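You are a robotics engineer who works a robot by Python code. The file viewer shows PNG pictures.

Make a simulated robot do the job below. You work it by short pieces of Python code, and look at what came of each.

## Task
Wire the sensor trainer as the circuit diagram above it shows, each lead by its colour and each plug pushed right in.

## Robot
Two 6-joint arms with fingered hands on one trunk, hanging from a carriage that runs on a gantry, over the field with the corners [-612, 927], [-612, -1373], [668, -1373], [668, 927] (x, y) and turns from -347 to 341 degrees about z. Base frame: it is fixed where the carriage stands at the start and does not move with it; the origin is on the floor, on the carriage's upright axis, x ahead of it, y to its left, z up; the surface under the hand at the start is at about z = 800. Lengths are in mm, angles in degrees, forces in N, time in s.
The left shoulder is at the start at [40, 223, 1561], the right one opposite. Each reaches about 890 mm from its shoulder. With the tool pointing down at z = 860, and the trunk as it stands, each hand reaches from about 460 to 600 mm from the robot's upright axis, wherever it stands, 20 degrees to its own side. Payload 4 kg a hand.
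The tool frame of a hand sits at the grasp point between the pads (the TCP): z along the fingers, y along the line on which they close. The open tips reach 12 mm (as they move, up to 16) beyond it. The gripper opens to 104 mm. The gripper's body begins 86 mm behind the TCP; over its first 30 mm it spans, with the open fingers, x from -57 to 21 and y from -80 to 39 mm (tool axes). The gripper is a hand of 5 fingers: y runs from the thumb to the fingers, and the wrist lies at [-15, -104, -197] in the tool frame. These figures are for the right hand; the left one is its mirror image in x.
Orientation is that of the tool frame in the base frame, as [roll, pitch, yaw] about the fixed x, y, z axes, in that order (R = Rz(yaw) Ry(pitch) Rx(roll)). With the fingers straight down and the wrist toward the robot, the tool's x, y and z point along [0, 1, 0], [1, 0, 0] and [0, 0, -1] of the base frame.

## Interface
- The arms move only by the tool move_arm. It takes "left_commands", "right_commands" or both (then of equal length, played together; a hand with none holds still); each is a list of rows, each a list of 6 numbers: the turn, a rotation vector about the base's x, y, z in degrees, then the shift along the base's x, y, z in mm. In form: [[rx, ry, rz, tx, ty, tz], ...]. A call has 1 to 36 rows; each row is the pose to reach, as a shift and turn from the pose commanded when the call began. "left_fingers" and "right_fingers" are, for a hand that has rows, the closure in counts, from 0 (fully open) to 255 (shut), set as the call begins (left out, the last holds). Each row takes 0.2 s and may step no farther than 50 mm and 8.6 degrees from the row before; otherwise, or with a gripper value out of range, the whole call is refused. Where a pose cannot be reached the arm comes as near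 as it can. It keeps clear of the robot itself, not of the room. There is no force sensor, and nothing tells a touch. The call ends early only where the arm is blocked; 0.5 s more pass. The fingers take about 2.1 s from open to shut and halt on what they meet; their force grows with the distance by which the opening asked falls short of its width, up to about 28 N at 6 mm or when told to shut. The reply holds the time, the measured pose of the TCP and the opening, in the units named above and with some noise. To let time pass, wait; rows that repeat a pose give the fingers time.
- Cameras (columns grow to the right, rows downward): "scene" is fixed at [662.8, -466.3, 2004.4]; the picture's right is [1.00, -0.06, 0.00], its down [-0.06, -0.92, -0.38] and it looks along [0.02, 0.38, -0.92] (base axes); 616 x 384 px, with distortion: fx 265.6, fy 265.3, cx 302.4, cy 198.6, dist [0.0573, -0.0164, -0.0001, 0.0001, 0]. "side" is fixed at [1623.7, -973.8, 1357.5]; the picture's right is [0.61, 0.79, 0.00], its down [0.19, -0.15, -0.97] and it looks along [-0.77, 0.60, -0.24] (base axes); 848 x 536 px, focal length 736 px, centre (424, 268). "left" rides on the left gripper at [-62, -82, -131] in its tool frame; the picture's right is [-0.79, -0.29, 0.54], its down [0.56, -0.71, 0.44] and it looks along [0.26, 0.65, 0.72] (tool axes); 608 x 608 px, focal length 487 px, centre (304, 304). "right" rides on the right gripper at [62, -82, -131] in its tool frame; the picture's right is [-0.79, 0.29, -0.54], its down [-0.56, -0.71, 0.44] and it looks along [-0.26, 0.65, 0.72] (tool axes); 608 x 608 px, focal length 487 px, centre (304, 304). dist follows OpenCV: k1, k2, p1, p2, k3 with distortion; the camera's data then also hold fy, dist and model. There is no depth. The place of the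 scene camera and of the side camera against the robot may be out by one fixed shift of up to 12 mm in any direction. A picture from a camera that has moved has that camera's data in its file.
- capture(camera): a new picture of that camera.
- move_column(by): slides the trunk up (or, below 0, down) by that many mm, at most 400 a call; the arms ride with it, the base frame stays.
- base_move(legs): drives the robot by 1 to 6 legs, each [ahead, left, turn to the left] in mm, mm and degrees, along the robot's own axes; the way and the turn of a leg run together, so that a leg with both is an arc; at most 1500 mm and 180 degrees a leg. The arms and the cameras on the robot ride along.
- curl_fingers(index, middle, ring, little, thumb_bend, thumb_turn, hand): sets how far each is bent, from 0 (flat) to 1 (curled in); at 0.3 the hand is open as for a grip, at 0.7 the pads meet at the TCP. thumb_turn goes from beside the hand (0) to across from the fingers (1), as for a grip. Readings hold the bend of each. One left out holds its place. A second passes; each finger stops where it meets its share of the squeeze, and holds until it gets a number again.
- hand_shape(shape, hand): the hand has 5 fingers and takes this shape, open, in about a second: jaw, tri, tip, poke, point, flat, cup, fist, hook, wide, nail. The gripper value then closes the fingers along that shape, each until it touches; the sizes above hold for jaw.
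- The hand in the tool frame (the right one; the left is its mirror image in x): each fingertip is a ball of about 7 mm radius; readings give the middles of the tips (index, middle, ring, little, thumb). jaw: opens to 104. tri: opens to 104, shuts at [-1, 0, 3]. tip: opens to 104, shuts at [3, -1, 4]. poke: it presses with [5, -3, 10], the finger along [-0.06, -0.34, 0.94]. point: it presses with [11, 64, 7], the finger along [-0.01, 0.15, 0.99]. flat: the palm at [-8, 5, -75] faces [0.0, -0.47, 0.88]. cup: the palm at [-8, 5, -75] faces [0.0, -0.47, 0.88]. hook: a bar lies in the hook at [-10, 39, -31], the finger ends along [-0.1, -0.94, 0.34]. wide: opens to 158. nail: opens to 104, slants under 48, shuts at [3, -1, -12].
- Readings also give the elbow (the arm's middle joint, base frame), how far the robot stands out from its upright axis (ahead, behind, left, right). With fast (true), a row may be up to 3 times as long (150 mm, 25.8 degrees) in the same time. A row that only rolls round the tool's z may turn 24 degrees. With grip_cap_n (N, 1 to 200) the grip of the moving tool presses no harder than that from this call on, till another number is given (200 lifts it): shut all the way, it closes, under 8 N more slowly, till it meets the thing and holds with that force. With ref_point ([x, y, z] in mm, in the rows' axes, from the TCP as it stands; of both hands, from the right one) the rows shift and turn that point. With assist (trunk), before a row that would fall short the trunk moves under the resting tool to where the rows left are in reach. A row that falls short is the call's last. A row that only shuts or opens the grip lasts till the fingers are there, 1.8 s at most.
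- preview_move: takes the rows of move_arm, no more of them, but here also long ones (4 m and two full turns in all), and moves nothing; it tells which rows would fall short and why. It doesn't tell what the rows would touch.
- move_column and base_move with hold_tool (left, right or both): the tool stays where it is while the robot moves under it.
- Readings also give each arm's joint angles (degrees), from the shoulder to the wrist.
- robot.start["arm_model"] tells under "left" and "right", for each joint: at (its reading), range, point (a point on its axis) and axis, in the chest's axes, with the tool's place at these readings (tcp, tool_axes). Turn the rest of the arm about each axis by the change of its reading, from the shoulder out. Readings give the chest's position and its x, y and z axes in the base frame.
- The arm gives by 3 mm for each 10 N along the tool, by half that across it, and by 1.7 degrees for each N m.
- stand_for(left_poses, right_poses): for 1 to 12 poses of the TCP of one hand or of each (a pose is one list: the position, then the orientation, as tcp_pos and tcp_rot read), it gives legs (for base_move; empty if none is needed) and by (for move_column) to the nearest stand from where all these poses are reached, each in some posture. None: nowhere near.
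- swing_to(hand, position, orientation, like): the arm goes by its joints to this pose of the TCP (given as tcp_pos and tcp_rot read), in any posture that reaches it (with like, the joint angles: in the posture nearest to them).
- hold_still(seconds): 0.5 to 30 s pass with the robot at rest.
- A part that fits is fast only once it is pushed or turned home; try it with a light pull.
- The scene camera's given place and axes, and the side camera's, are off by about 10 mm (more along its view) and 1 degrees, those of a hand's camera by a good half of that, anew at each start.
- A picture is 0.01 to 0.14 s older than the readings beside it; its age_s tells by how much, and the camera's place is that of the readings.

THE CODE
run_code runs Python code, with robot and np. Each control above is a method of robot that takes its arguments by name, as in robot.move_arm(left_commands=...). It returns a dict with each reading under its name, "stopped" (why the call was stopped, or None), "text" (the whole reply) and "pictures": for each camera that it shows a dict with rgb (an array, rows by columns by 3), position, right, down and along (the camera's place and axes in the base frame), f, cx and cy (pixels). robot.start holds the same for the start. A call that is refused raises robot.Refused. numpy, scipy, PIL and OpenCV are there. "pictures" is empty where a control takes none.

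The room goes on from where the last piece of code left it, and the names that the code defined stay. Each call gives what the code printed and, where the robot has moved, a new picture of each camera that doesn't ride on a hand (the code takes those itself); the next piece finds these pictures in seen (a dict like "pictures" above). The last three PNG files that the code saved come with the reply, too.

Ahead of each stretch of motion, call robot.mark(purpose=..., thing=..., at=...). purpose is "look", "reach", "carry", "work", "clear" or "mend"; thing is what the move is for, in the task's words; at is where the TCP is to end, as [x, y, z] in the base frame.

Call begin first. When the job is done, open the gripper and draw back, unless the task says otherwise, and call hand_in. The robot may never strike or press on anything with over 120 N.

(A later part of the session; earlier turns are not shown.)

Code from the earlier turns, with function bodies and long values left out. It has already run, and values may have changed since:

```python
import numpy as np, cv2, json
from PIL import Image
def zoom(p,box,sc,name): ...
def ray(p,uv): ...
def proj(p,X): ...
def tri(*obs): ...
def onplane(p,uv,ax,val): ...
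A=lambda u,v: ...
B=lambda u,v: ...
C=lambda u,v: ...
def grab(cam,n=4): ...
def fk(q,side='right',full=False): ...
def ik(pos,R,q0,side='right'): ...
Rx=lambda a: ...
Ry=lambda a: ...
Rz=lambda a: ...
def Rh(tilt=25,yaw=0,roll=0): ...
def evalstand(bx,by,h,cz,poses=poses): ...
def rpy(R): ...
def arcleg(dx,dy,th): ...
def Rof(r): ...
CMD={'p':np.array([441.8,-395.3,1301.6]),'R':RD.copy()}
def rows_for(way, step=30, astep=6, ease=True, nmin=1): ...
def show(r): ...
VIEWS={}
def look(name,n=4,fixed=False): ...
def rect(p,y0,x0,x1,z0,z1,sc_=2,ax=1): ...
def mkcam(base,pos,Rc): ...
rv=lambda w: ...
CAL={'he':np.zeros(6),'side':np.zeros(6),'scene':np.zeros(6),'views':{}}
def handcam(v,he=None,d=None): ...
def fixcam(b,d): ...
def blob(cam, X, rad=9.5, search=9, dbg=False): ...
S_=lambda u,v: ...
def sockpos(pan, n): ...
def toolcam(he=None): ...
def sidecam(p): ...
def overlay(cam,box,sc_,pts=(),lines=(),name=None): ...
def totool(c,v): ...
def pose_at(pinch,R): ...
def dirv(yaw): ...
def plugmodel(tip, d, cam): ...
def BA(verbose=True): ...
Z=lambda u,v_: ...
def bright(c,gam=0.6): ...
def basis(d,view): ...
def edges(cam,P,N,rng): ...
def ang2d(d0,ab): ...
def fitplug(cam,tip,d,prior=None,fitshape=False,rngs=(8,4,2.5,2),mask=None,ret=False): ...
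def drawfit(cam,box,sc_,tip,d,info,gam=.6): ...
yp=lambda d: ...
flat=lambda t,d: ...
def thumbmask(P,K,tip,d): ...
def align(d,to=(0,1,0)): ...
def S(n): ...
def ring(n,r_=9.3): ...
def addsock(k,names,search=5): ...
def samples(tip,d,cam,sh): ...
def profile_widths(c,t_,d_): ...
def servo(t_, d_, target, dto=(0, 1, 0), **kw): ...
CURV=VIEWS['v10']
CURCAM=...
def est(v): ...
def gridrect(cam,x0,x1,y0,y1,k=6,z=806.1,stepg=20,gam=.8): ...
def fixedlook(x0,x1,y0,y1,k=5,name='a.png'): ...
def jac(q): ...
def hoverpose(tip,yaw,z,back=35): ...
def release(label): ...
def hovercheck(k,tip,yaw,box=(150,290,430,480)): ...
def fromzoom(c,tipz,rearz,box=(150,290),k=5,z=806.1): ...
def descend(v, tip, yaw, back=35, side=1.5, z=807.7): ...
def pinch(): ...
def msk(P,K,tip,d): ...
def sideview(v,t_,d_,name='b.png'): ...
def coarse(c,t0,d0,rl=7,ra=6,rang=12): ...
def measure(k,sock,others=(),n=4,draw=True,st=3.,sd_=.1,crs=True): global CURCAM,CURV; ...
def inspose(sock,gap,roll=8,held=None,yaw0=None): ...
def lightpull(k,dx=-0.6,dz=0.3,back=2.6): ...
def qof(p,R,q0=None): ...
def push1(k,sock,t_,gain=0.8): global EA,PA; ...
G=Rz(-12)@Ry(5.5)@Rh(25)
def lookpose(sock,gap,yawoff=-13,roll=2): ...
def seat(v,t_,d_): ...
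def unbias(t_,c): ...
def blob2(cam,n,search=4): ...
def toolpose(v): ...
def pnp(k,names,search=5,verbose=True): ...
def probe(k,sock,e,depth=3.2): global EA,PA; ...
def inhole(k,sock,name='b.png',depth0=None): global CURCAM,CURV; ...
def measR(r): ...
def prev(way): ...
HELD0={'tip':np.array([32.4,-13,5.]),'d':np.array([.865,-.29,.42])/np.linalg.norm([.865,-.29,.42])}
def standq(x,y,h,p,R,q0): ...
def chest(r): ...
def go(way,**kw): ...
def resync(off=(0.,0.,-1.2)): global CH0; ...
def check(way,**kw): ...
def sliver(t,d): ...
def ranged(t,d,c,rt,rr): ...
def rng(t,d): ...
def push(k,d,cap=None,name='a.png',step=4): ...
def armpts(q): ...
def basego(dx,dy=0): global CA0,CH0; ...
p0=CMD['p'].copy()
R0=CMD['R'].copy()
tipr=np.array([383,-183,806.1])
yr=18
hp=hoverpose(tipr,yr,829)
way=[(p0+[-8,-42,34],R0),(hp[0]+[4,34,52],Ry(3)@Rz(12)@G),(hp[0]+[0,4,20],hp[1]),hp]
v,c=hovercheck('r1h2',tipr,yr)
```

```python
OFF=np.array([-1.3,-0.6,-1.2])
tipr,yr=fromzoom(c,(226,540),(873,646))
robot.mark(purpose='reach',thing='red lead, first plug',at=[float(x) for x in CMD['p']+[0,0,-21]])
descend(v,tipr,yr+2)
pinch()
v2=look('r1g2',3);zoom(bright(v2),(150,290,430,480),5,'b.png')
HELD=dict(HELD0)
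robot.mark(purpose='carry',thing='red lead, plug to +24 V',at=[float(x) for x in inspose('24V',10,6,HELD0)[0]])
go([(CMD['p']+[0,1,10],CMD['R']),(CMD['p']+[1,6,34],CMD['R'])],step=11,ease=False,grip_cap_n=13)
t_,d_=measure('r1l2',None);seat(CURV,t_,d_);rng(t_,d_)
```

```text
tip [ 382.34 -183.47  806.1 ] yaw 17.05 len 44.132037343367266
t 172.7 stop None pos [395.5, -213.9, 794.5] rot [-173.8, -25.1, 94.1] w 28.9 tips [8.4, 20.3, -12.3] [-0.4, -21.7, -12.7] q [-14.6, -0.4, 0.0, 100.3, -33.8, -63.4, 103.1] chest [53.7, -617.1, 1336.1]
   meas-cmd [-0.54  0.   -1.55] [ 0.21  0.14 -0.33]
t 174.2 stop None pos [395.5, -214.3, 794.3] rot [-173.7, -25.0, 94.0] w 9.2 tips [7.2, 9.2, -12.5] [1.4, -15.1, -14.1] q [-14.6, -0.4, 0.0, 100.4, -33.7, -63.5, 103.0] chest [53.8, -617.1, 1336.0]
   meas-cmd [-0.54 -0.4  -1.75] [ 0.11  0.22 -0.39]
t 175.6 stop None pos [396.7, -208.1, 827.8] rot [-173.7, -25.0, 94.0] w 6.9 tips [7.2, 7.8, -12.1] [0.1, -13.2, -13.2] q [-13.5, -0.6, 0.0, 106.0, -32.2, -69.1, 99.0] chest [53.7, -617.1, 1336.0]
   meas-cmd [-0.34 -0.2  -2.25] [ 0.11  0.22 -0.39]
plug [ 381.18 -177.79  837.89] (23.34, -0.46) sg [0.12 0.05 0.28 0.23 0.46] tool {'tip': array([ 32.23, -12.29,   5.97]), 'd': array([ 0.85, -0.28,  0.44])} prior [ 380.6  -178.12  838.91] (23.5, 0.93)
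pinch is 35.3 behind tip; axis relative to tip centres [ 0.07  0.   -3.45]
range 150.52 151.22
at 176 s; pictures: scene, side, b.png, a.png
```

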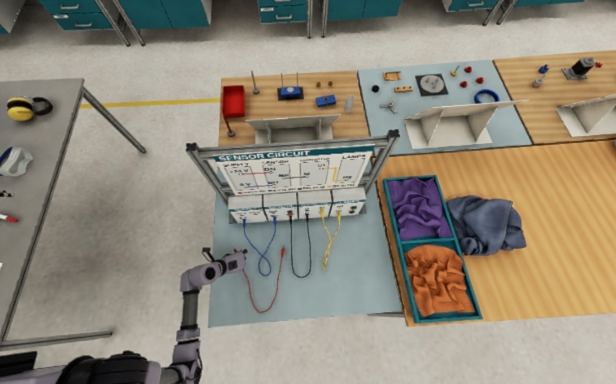

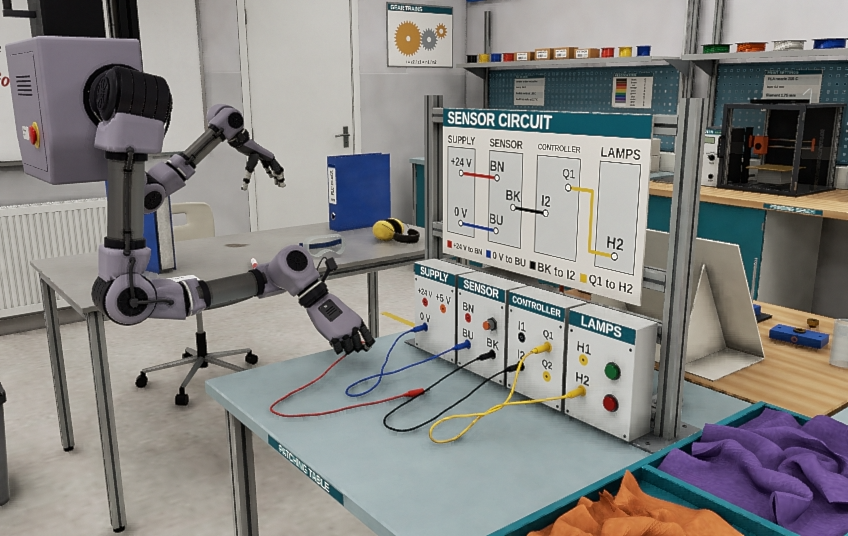

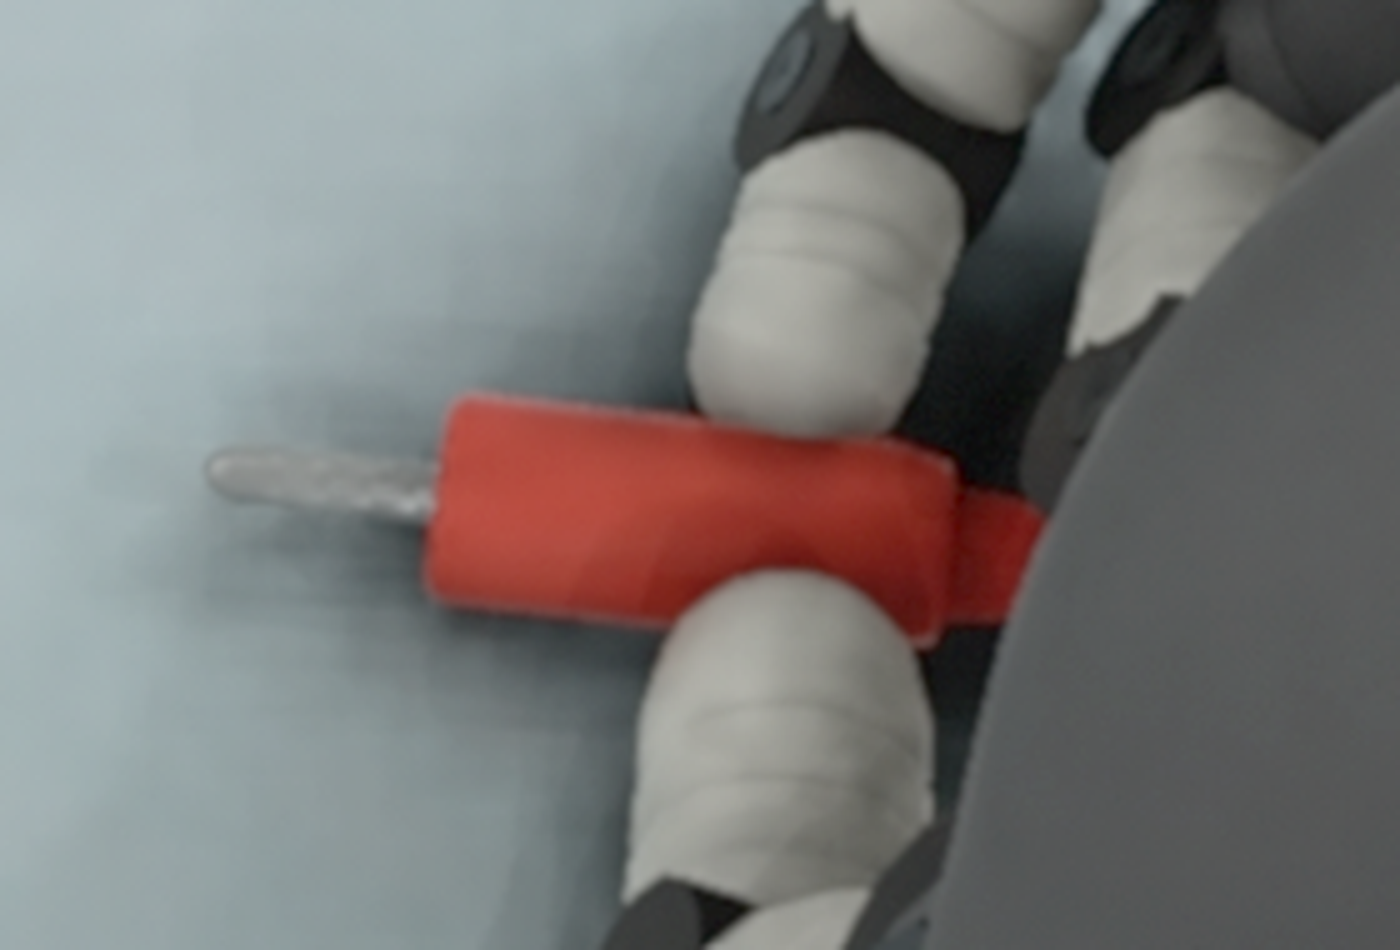

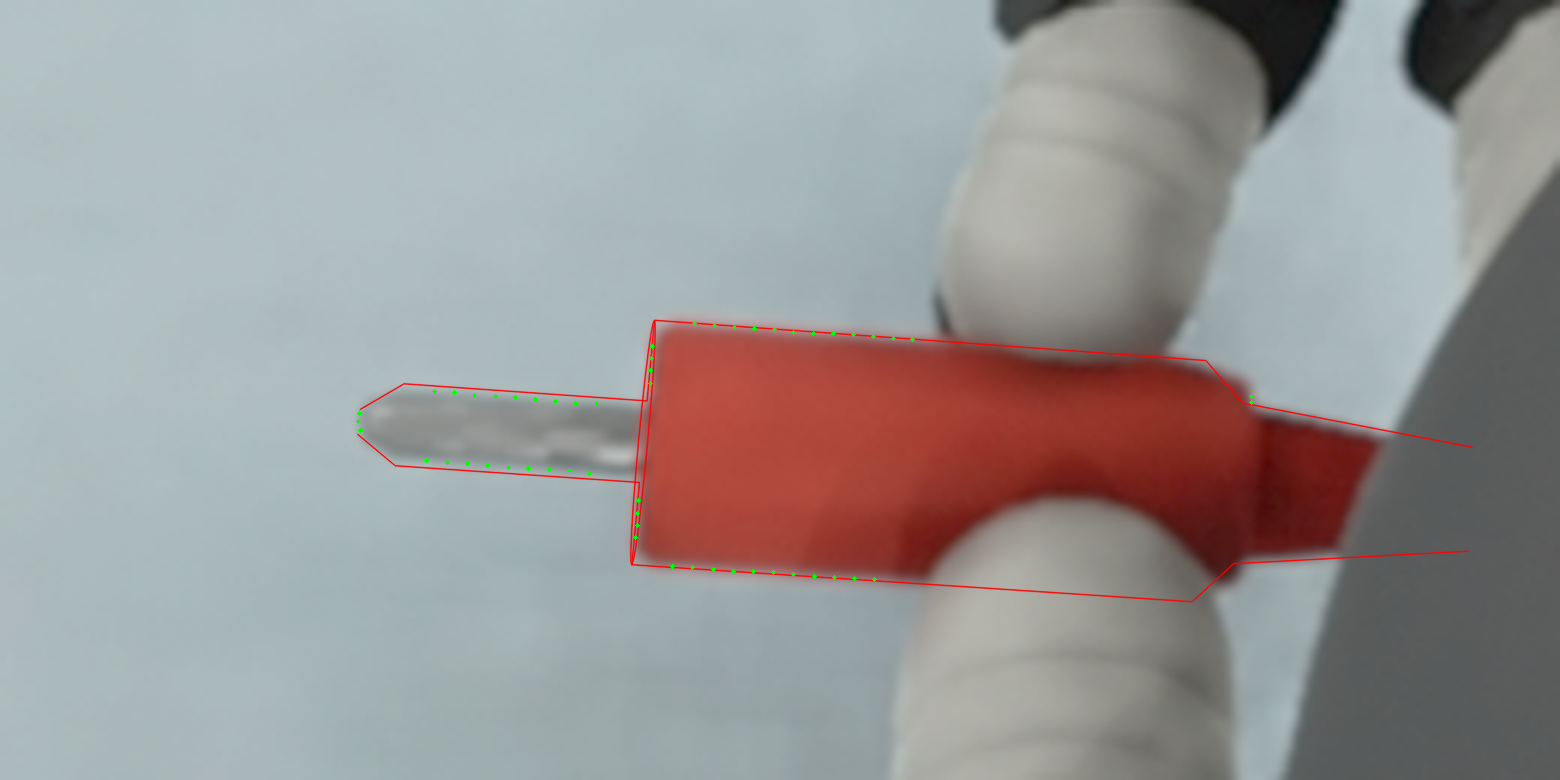

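```python
HELD={'tip':np.array([32.8,-13.1,4.5]),'d':CURV['held']['d']}
lp=lookpose('24V',15,-25,8)
way=[pose_at([402,-188,890],Ry(3)@Rz(4)@G),(lp[0]+[-6,-32,0],Rz(6)@lp[1]),lp]
check(way,step=28)
if robot.preview_move(right_commands=rows_for(way,28,6,True,1))['text'].startswith('every row'):
    robot.mark(purpose='carry',thing='red lead, plug to +24 V',at=[float(x) for x in lp[0]])
    go(way,step=28)
    t_,d_=measure('r1m','24V',['5V']);seat(CURV,t_,d_);rng(t_,d_);cs,o=sideview(CURV,unbias(t_,CURCAM),d_,'c.png');print('socket in side zoom',(proj(cs,S('24V'))-o)*24)
    a,b=fixedlook(340,760,-500,-40,k=2,name='b.png')
```

```text
[[ 398. -204.  839.  -12.   -1.    0.  107.  -33.  -72.  100.    0.]
 [ 399. -198.  851.  -10.   -2.    0.  107.  -34.  -77.  101.    0.]
 [ 400. -192.  865.   -7.   -3.    0.  108.  -34.  -82.  104.    0.]
 [ 402. -184.  879.   -4.   -3.    0.  107.  -35.  -87.  106.    0.]
 [ 404. -175.  884.   -0.   -3.    0.  105.  -36.  -91.  111.    0.]
 [ 407. -165.  890.    3.   -3.    0.  102.  -36.  -95.  115.    0.]
 [ 410. -156.  896.    6.   -3.    0.  100.  -36.  -98.  120.    0.]
 [ 412. -147.  901.    9.   -2.    0.   97.  -35. -102.  124.    0.]
 [ 414. -138.  906.   12.   -2.    0.   95.  -35. -104.  128.    0.]
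 [ 418. -120.  906.   16.   -2.    0.   90.  -34. -105.  132.    0.]
 [ 420. -107.  906.   19.   -1.    0.   85.  -34. -105.  135.    0.]]
every row is in reach
t 178.3 stop None pos [419.8, -108.4, 905.2] rot [-165.5, -22.8, 42.4] w 6.2 tips [7.2, 7.8, -12.1] [0.7, -13.3, -13.0] q [18.7, -1.0, 0.0, 85.5, -33.6, -105.0, 134.8] chest [53.7, -617.2, 1336.0]
   meas-cmd [-0.49 -1.13 -0.45] [ 0.12 -0.11  0.03]
pnp [ 0.15  0.64  0.1  -0.    0.   -0.  ] {'24V': [-0.06, -0.0]}
plug [436.1  -76.68 915.43] (-28.4, 1.62) sg [0.09 0.05 0.29 0.18 0.48] tool {'tip': array([ 33.77, -10.4 ,   5.51]), 'd': array([ 0.88, -0.23,  0.41])} prior [433.38 -75.97 916.58] (-24.93, 0.13)
tip-socket [  3.75 -14.7   -0.64]
pinch is 35.5 behind tip; axis relative to tip centres [-0.19  0.22 -3.82]
range 150.7 151.57
socket in side zoom [964.16 339.14]
at 178 s; pictures: scene, side, a.png, c.png, b.png
```

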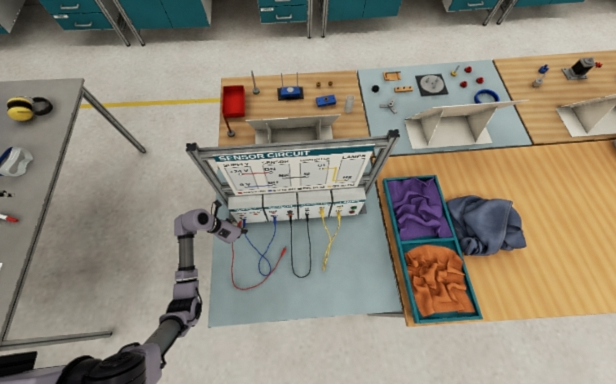

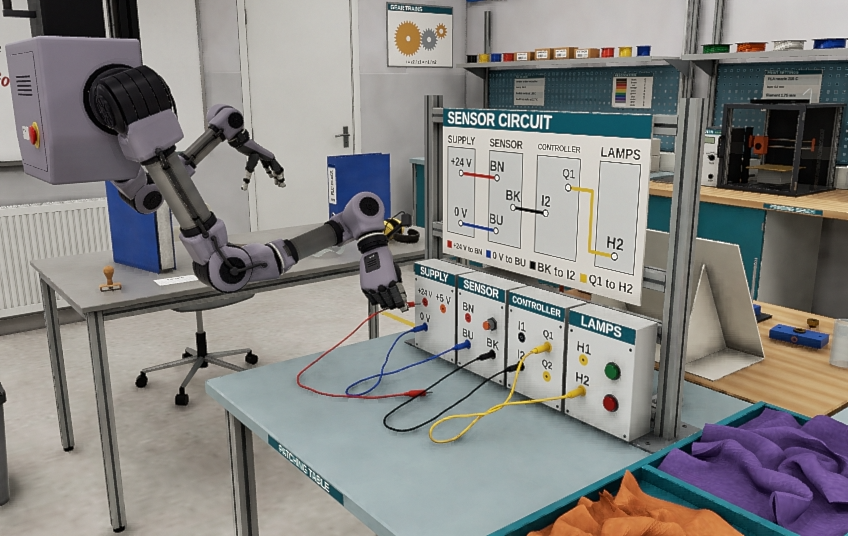

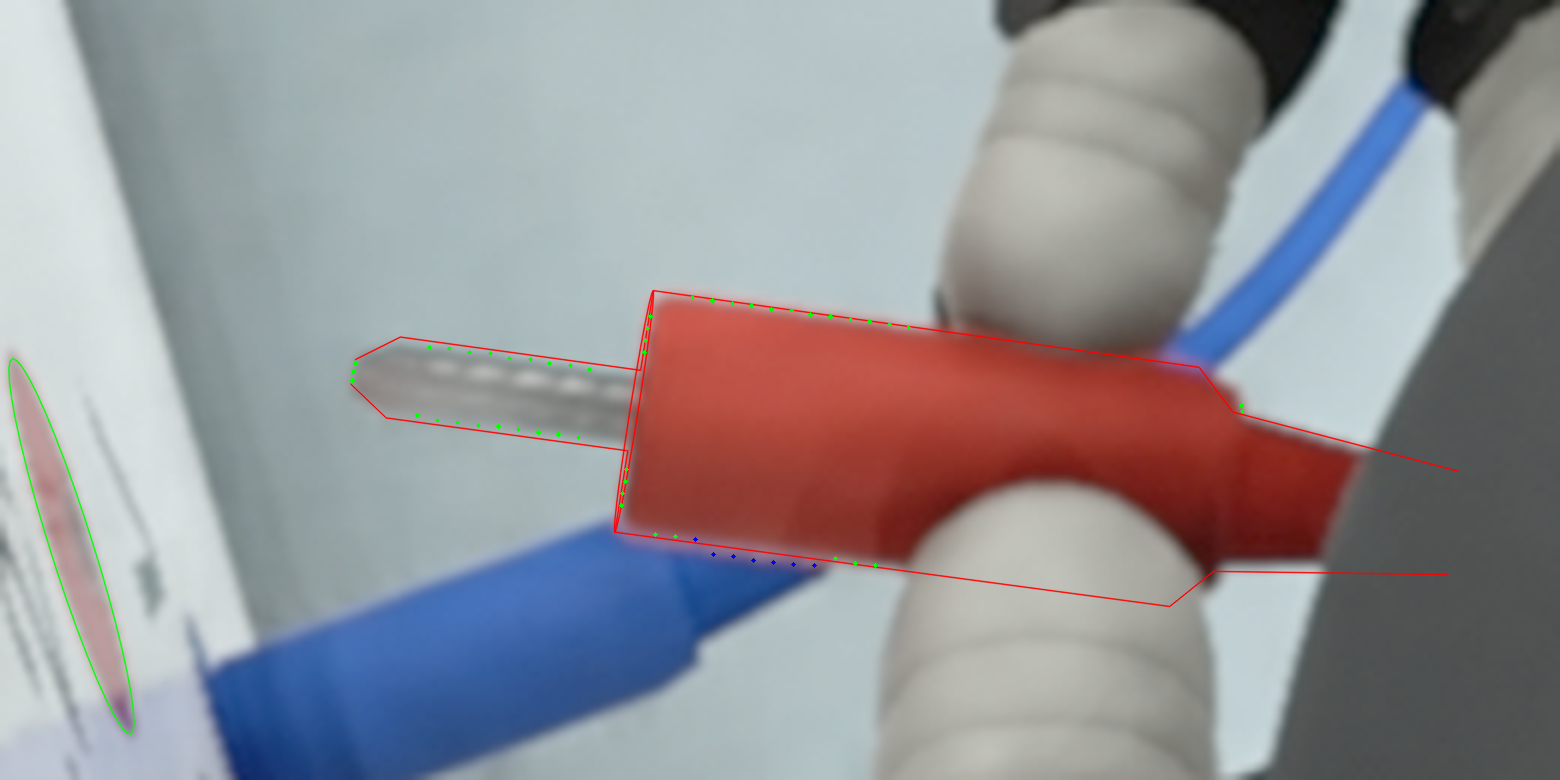

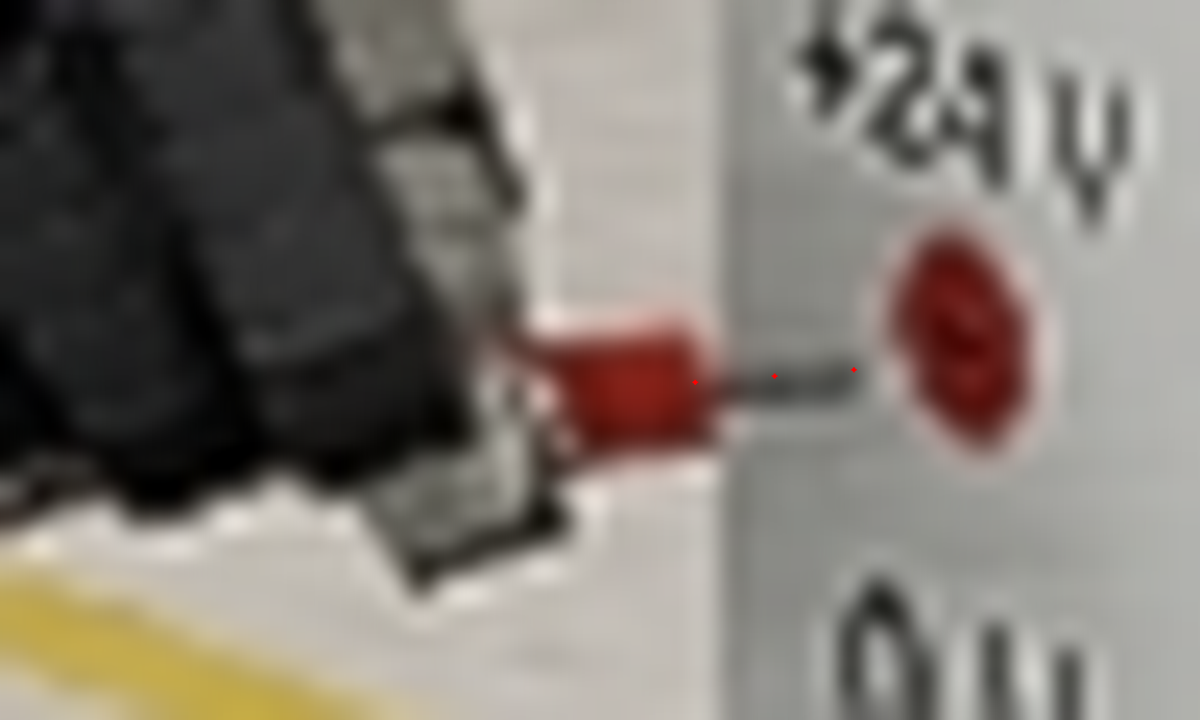

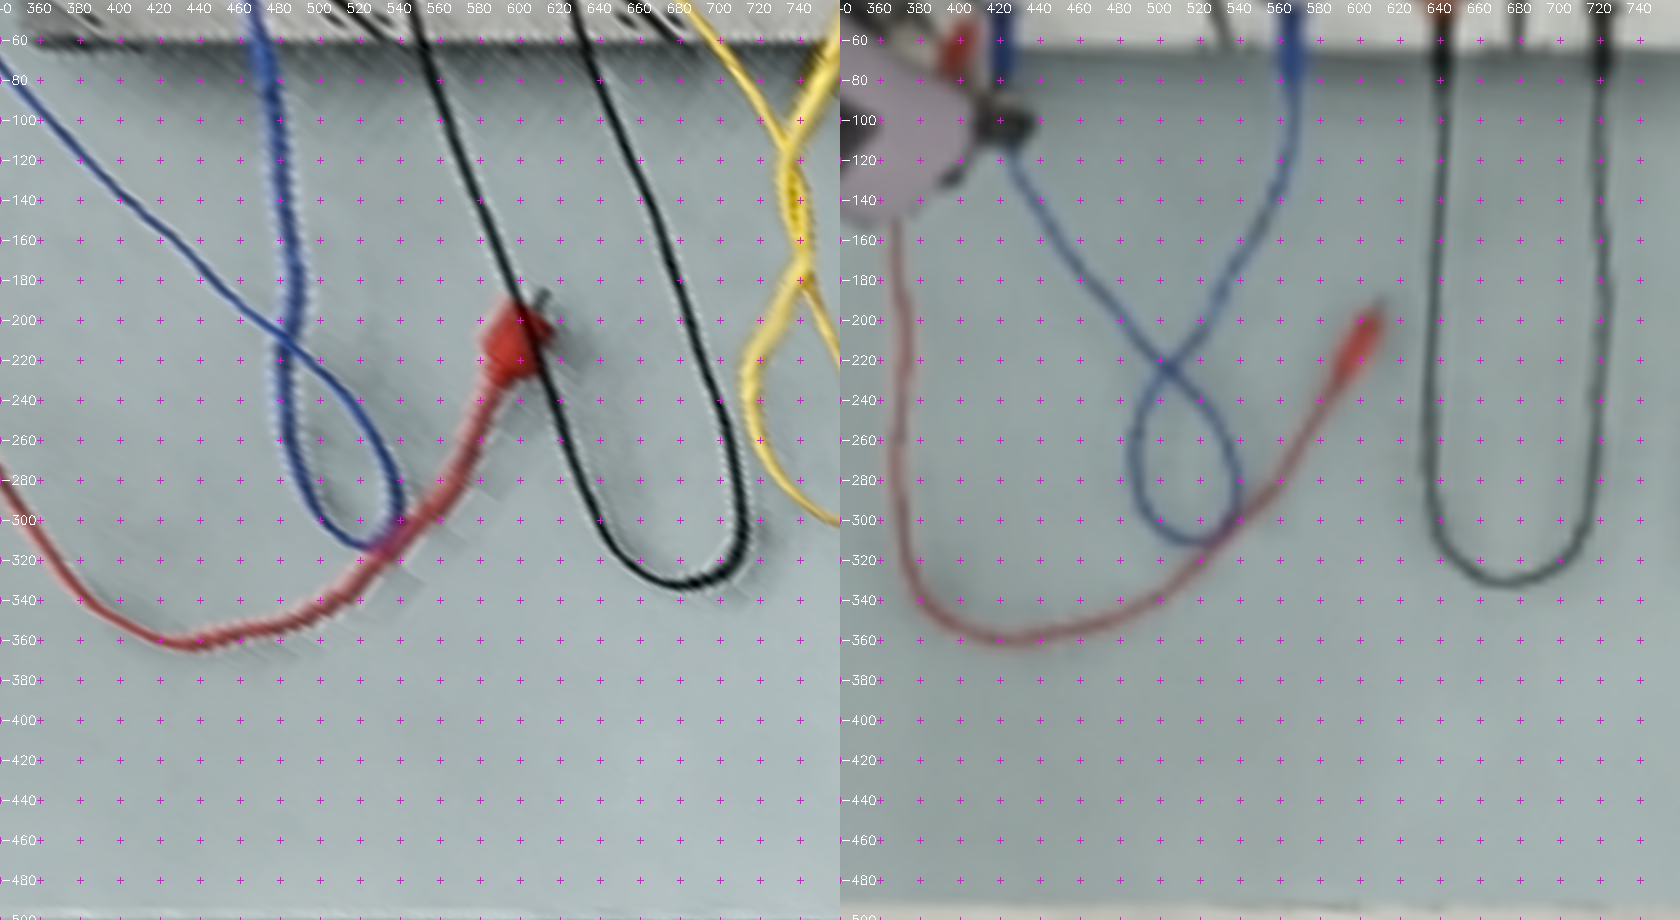

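```python
def pinprofile(sd,t,d):
    cs=sidecam(sd);g=sd['rgb'].astype(float).mean(2);from scipy.ndimage import map_coordinates as mc
    out=[]
    for ss in([2,3,4],[5,6,7],[8,9,10]):
        uv=proj(cs,np.array([t-s*d for s in ss]));off=np.arange(-3,3.01,.5)
        pr=np.mean([mc(g,[v-.5+off,np.full_like(off,u-.5)],order=3) for u,v in uv],0);out.append(pr)
    return np.array(out).round().astype(int)
print('offsets',np.arange(-3,3.01,.5))
sd=grab('side',8)
print('now (unbiased)\n',pinprofile(sd,unbias(t_,CURCAM),d_))
for k,rt,rr in [('b2m',147.6,148.5),('b1m',148.6,149.1),('y2m',147.9,149.4)]:
    v_=VIEWS[k];c_=handcam(v_,d=CAL['views'][k]);tt,dd=ranged(*v_['plug'],c_,rt,rr);print(k,'(as used)\n',pinprofile(v_['side'],tt,dd))
```

```text
offsets [-3.  -2.5 -2.  -1.5 -1.  -0.5  0.   0.5  1.   1.5  2.   2.5  3. ]
now (unbiased)
 [[136 133 130 133 129 111  90  79  87 115 140 140 130]
 [131 128 128 132 127 109  86  72  84 119 143 139 129]
 [126 124 125 128 124 109  86  72  91 132 153 142 130]]
b2m (as used)
 [[114 115 112 101  83  72  87 116 129 127 125 125 127]
 [111 112 110 100  84  77  93 115 125 126 125 124 124]
 [ 98 100 103  98  85  78  87 103 119 127 126 122 121]]
b1m (as used)
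 [[136 144 143 116  80  64  76 115 152 157 145 142 146]
 [139 146 145 124  95  70  76 118 156 160 152 149 151]
 [ 82  82  78  68  61  63  79 102 110 100  89  85  86]]
y2m (as used)
 [[127 134 124  93  72  79 100 118 127 128 126 126 130]
 [130 130 118 100  91  95 105 116 122 124 127 131 135]
 [132 132 128 114  97  92 103 117 127 135 140 140 134]]
at 178 s; pictures: none, as the robot has not moved
```

```python
def bodyprofile(sd,t,d):
    cs=sidecam(sd);g=sd['rgb'].astype(float)@[.299,.587,.114];from scipy.ndimage import map_coordinates as mc
    uv=proj(cs,np.array([t-s*d for s in (17,18,19,20,21)]));off=np.arange(-5,5.01,.5)
    pr=np.mean([mc(g,[v-.5+off,np.full_like(off,u-.5)],order=3) for u,v in uv],0)
    o2=np.arange(-5,5.01,.05);p2=np.mean([mc(g,[v-.5+o2,np.full_like(o2,u-.5)],order=3) for u,v in uv],0);gr=np.gradient(p2)
    return pr.round().astype(int),o2[:100][np.argmin(gr[:100])].round(2),o2[100:][np.argmax(gr[100:])].round(2)
print('now',bodyprofile(sd,unbias(t_,CURCAM),d_))
for k,rt,rr in [('b2m',147.6,148.5),('b1m',148.6,149.1)]:
    v_=VIEWS[k];c_=handcam(v_,d=CAL['views'][k]);tt,dd=ranged(*v_['plug'],c_,rt,rr);print(k,bodyprofile(v_['side'],tt,dd))
Image.fromarray(np.vstack([overlay(bright(VIEWS[k],.8),(175,355,355,430),8) for k in('r1l2','r1m','b2m')])).save('a.png')
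```

```text
now (array([183, 183, 182, 183, 182, 159, 112,  72,  59,  60,  60,  58,  53,  48,  49,  74, 125, 172, 193, 197, 193]), np.float64(-2.1), np.float64(2.95))
b2m (array([167, 168, 172, 176, 159, 112,  65,  44,  40,  42,  42,  38,  31,  27,  37,  67, 106, 139, 155, 152, 144]), np.float64(-2.5), np.float64(2.8))
b1m (array([131, 132, 136, 131, 112,  85,  61,  47,  44,  43,  41,  37,  33,  28,  25,  34,  59,  97, 133, 149, 143]), np.float64(-2.6), np.float64(3.45))
at 178 s; pictures: a.png
```

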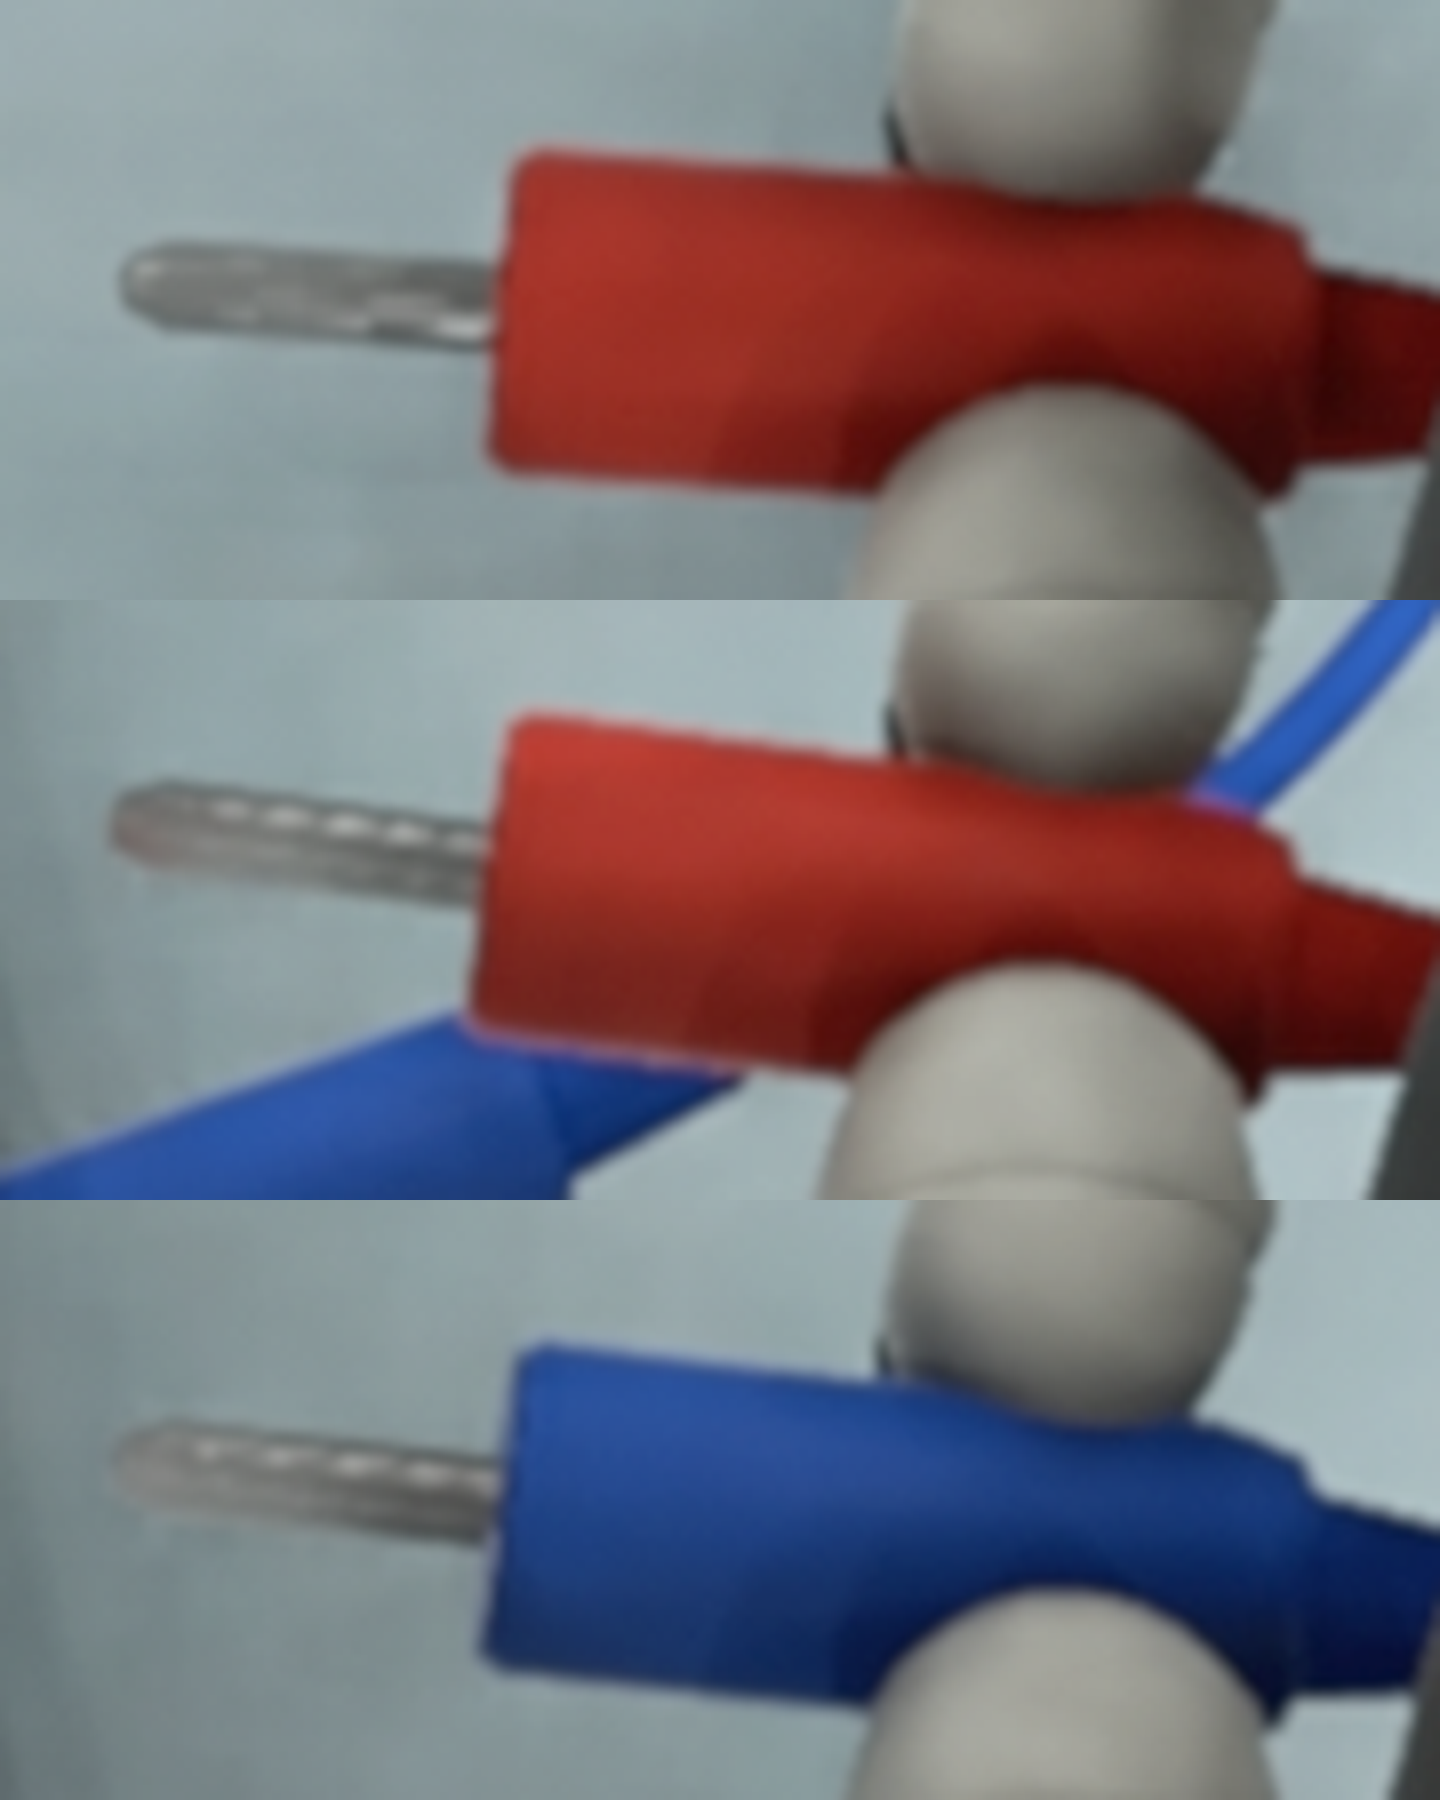

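```python
RT,RR=149.9,150.2
t2,d2=ranged(t_,d_,CURCAM,RT,RR);print(t2-S('24V'),yp(d2))
HELD=CURV['held']
robot.mark(purpose='carry',thing='red lead, plug to +24 V',at=[float(x) for x in inspose('24V',3,8)[0]])
servo(t2,d2,S('24V')+[-1.0,-3.8,-0.2],dto=dirv(1.2),step=8,astep=5.5)
t_,d_=measure('r1n','24V',['5V']);rng(t_,d_)
t2,d2=ranged(t_,d_,CURCAM,RT,RR);print('e',t2-S('24V'),yp(d2))
Image.fromarray(CURV['rgb']).resize((1000,1000),Image.LANCZOS).save('b.png')
```

```text
[  3.5  -14.7    0.12] (-28.61, 0.91)
t 180.2 stop None pos [431.6, -101.4, 904.3] rot [-166.2, -21.7, 72.5] w 6.2 tips [7.2, 7.8, -12.1] [0.7, -13.3, -13.0] q [12.3, 4.8, 0.0, 95.2, -24.1, -94.2, 107.9] chest [53.8, -617.1, 1336.0]
   meas-cmd [-1.32 -1.   -1.57] [-0.18 -0.06  0.06]
pnp [ 0.1   1.57  0.18 -0.    0.   -0.  ] {'24V': [-0.09, -0.03]}
plug [431.21 -65.04 913.04] (1.65, 1.65) sg [0.12 0.05 0.38 0.26 0.61] tool {'tip': array([33.51, -9.67,  6.79]), 'd': array([ 0.89, -0.24,  0.39])} prior [430.75 -65.2  914.46] (1.33, 0.41)
tip-socket [-1.14 -3.06 -3.03]
range 152.2 154.0
e [-1.77 -3.38 -0.85] (1.11, -0.19)
at 180 s; pictures: scene, side, a.png, b.png
```

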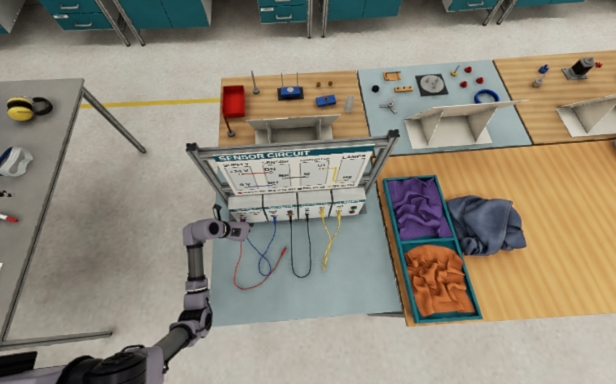

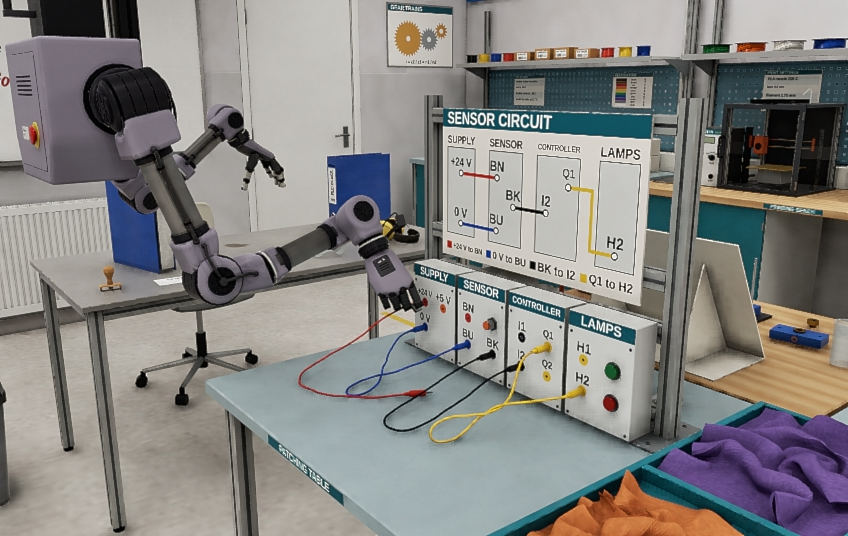

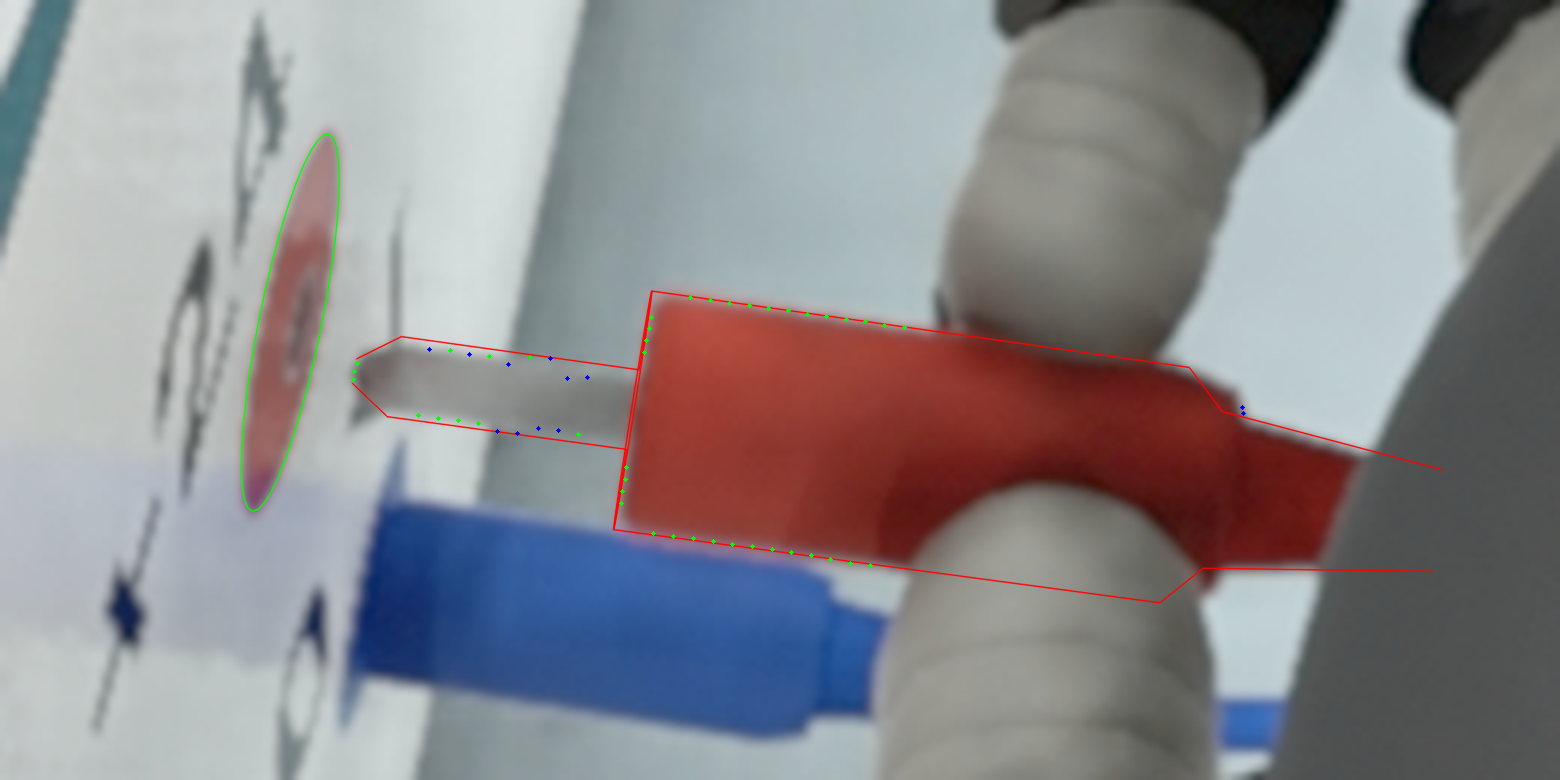

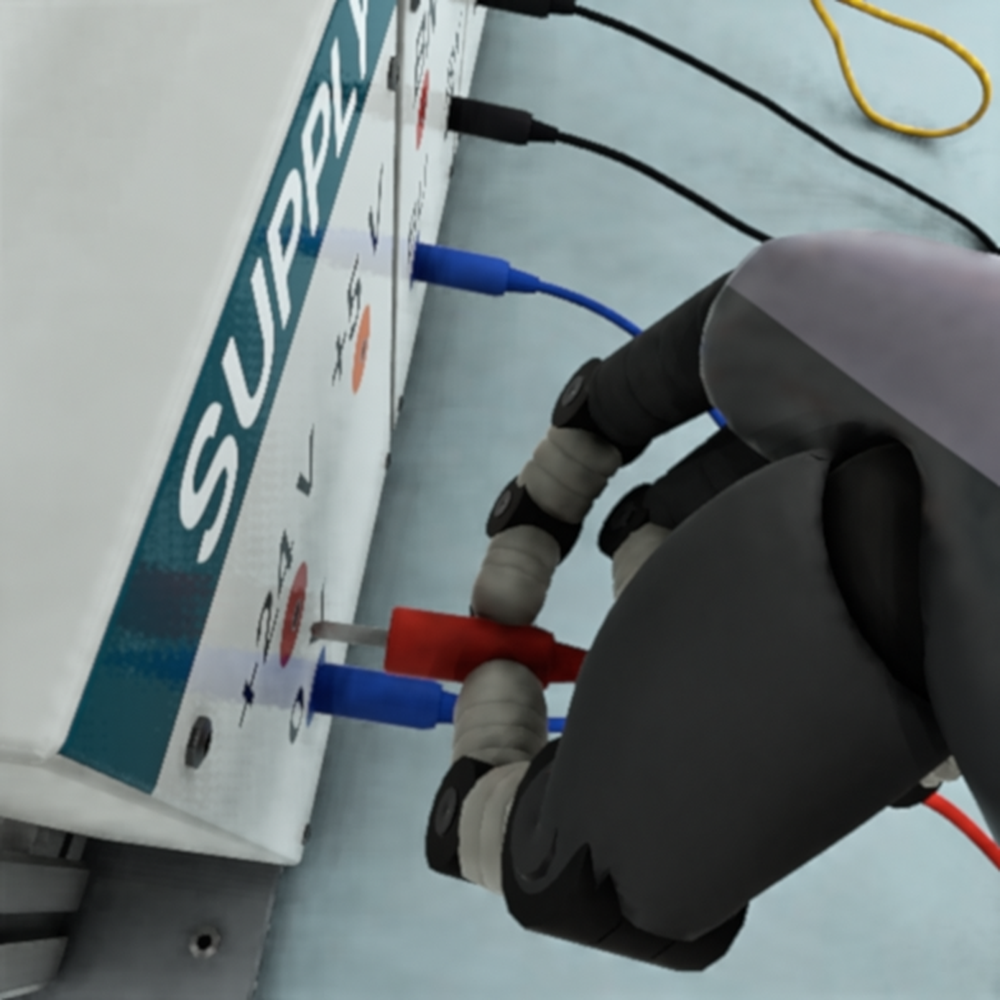

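```python
robot.mark(purpose='work',thing='red plug into +24 V',at=[float(x) for x in CMD['p']+[1.6,19,0.7]])
v=probe('r1p','24V',np.array([-1.6,-3.35,-0.7]),depth=3.0)
```

```text
t 181.3 stop None pos [433.1, -95.5, 905.1] rot [-166.2, -21.6, 72.4] w 6.2 tips [7.2, 7.8, -12.1] [0.7, -13.3, -13.0] q [13.4, 4.9, 0.0, 93.9, -23.9, -94.0, 108.0] chest [53.6, -617.2, 1336.0]
   meas-cmd [-1.22 -1.45 -1.57] [-0.28 -0.03 -0.04]
hand moved [-0.54  4.7  -0.01] cmd [-0.2  4.9  0.1]
at 181 s; pictures: scene, side, a.png
```

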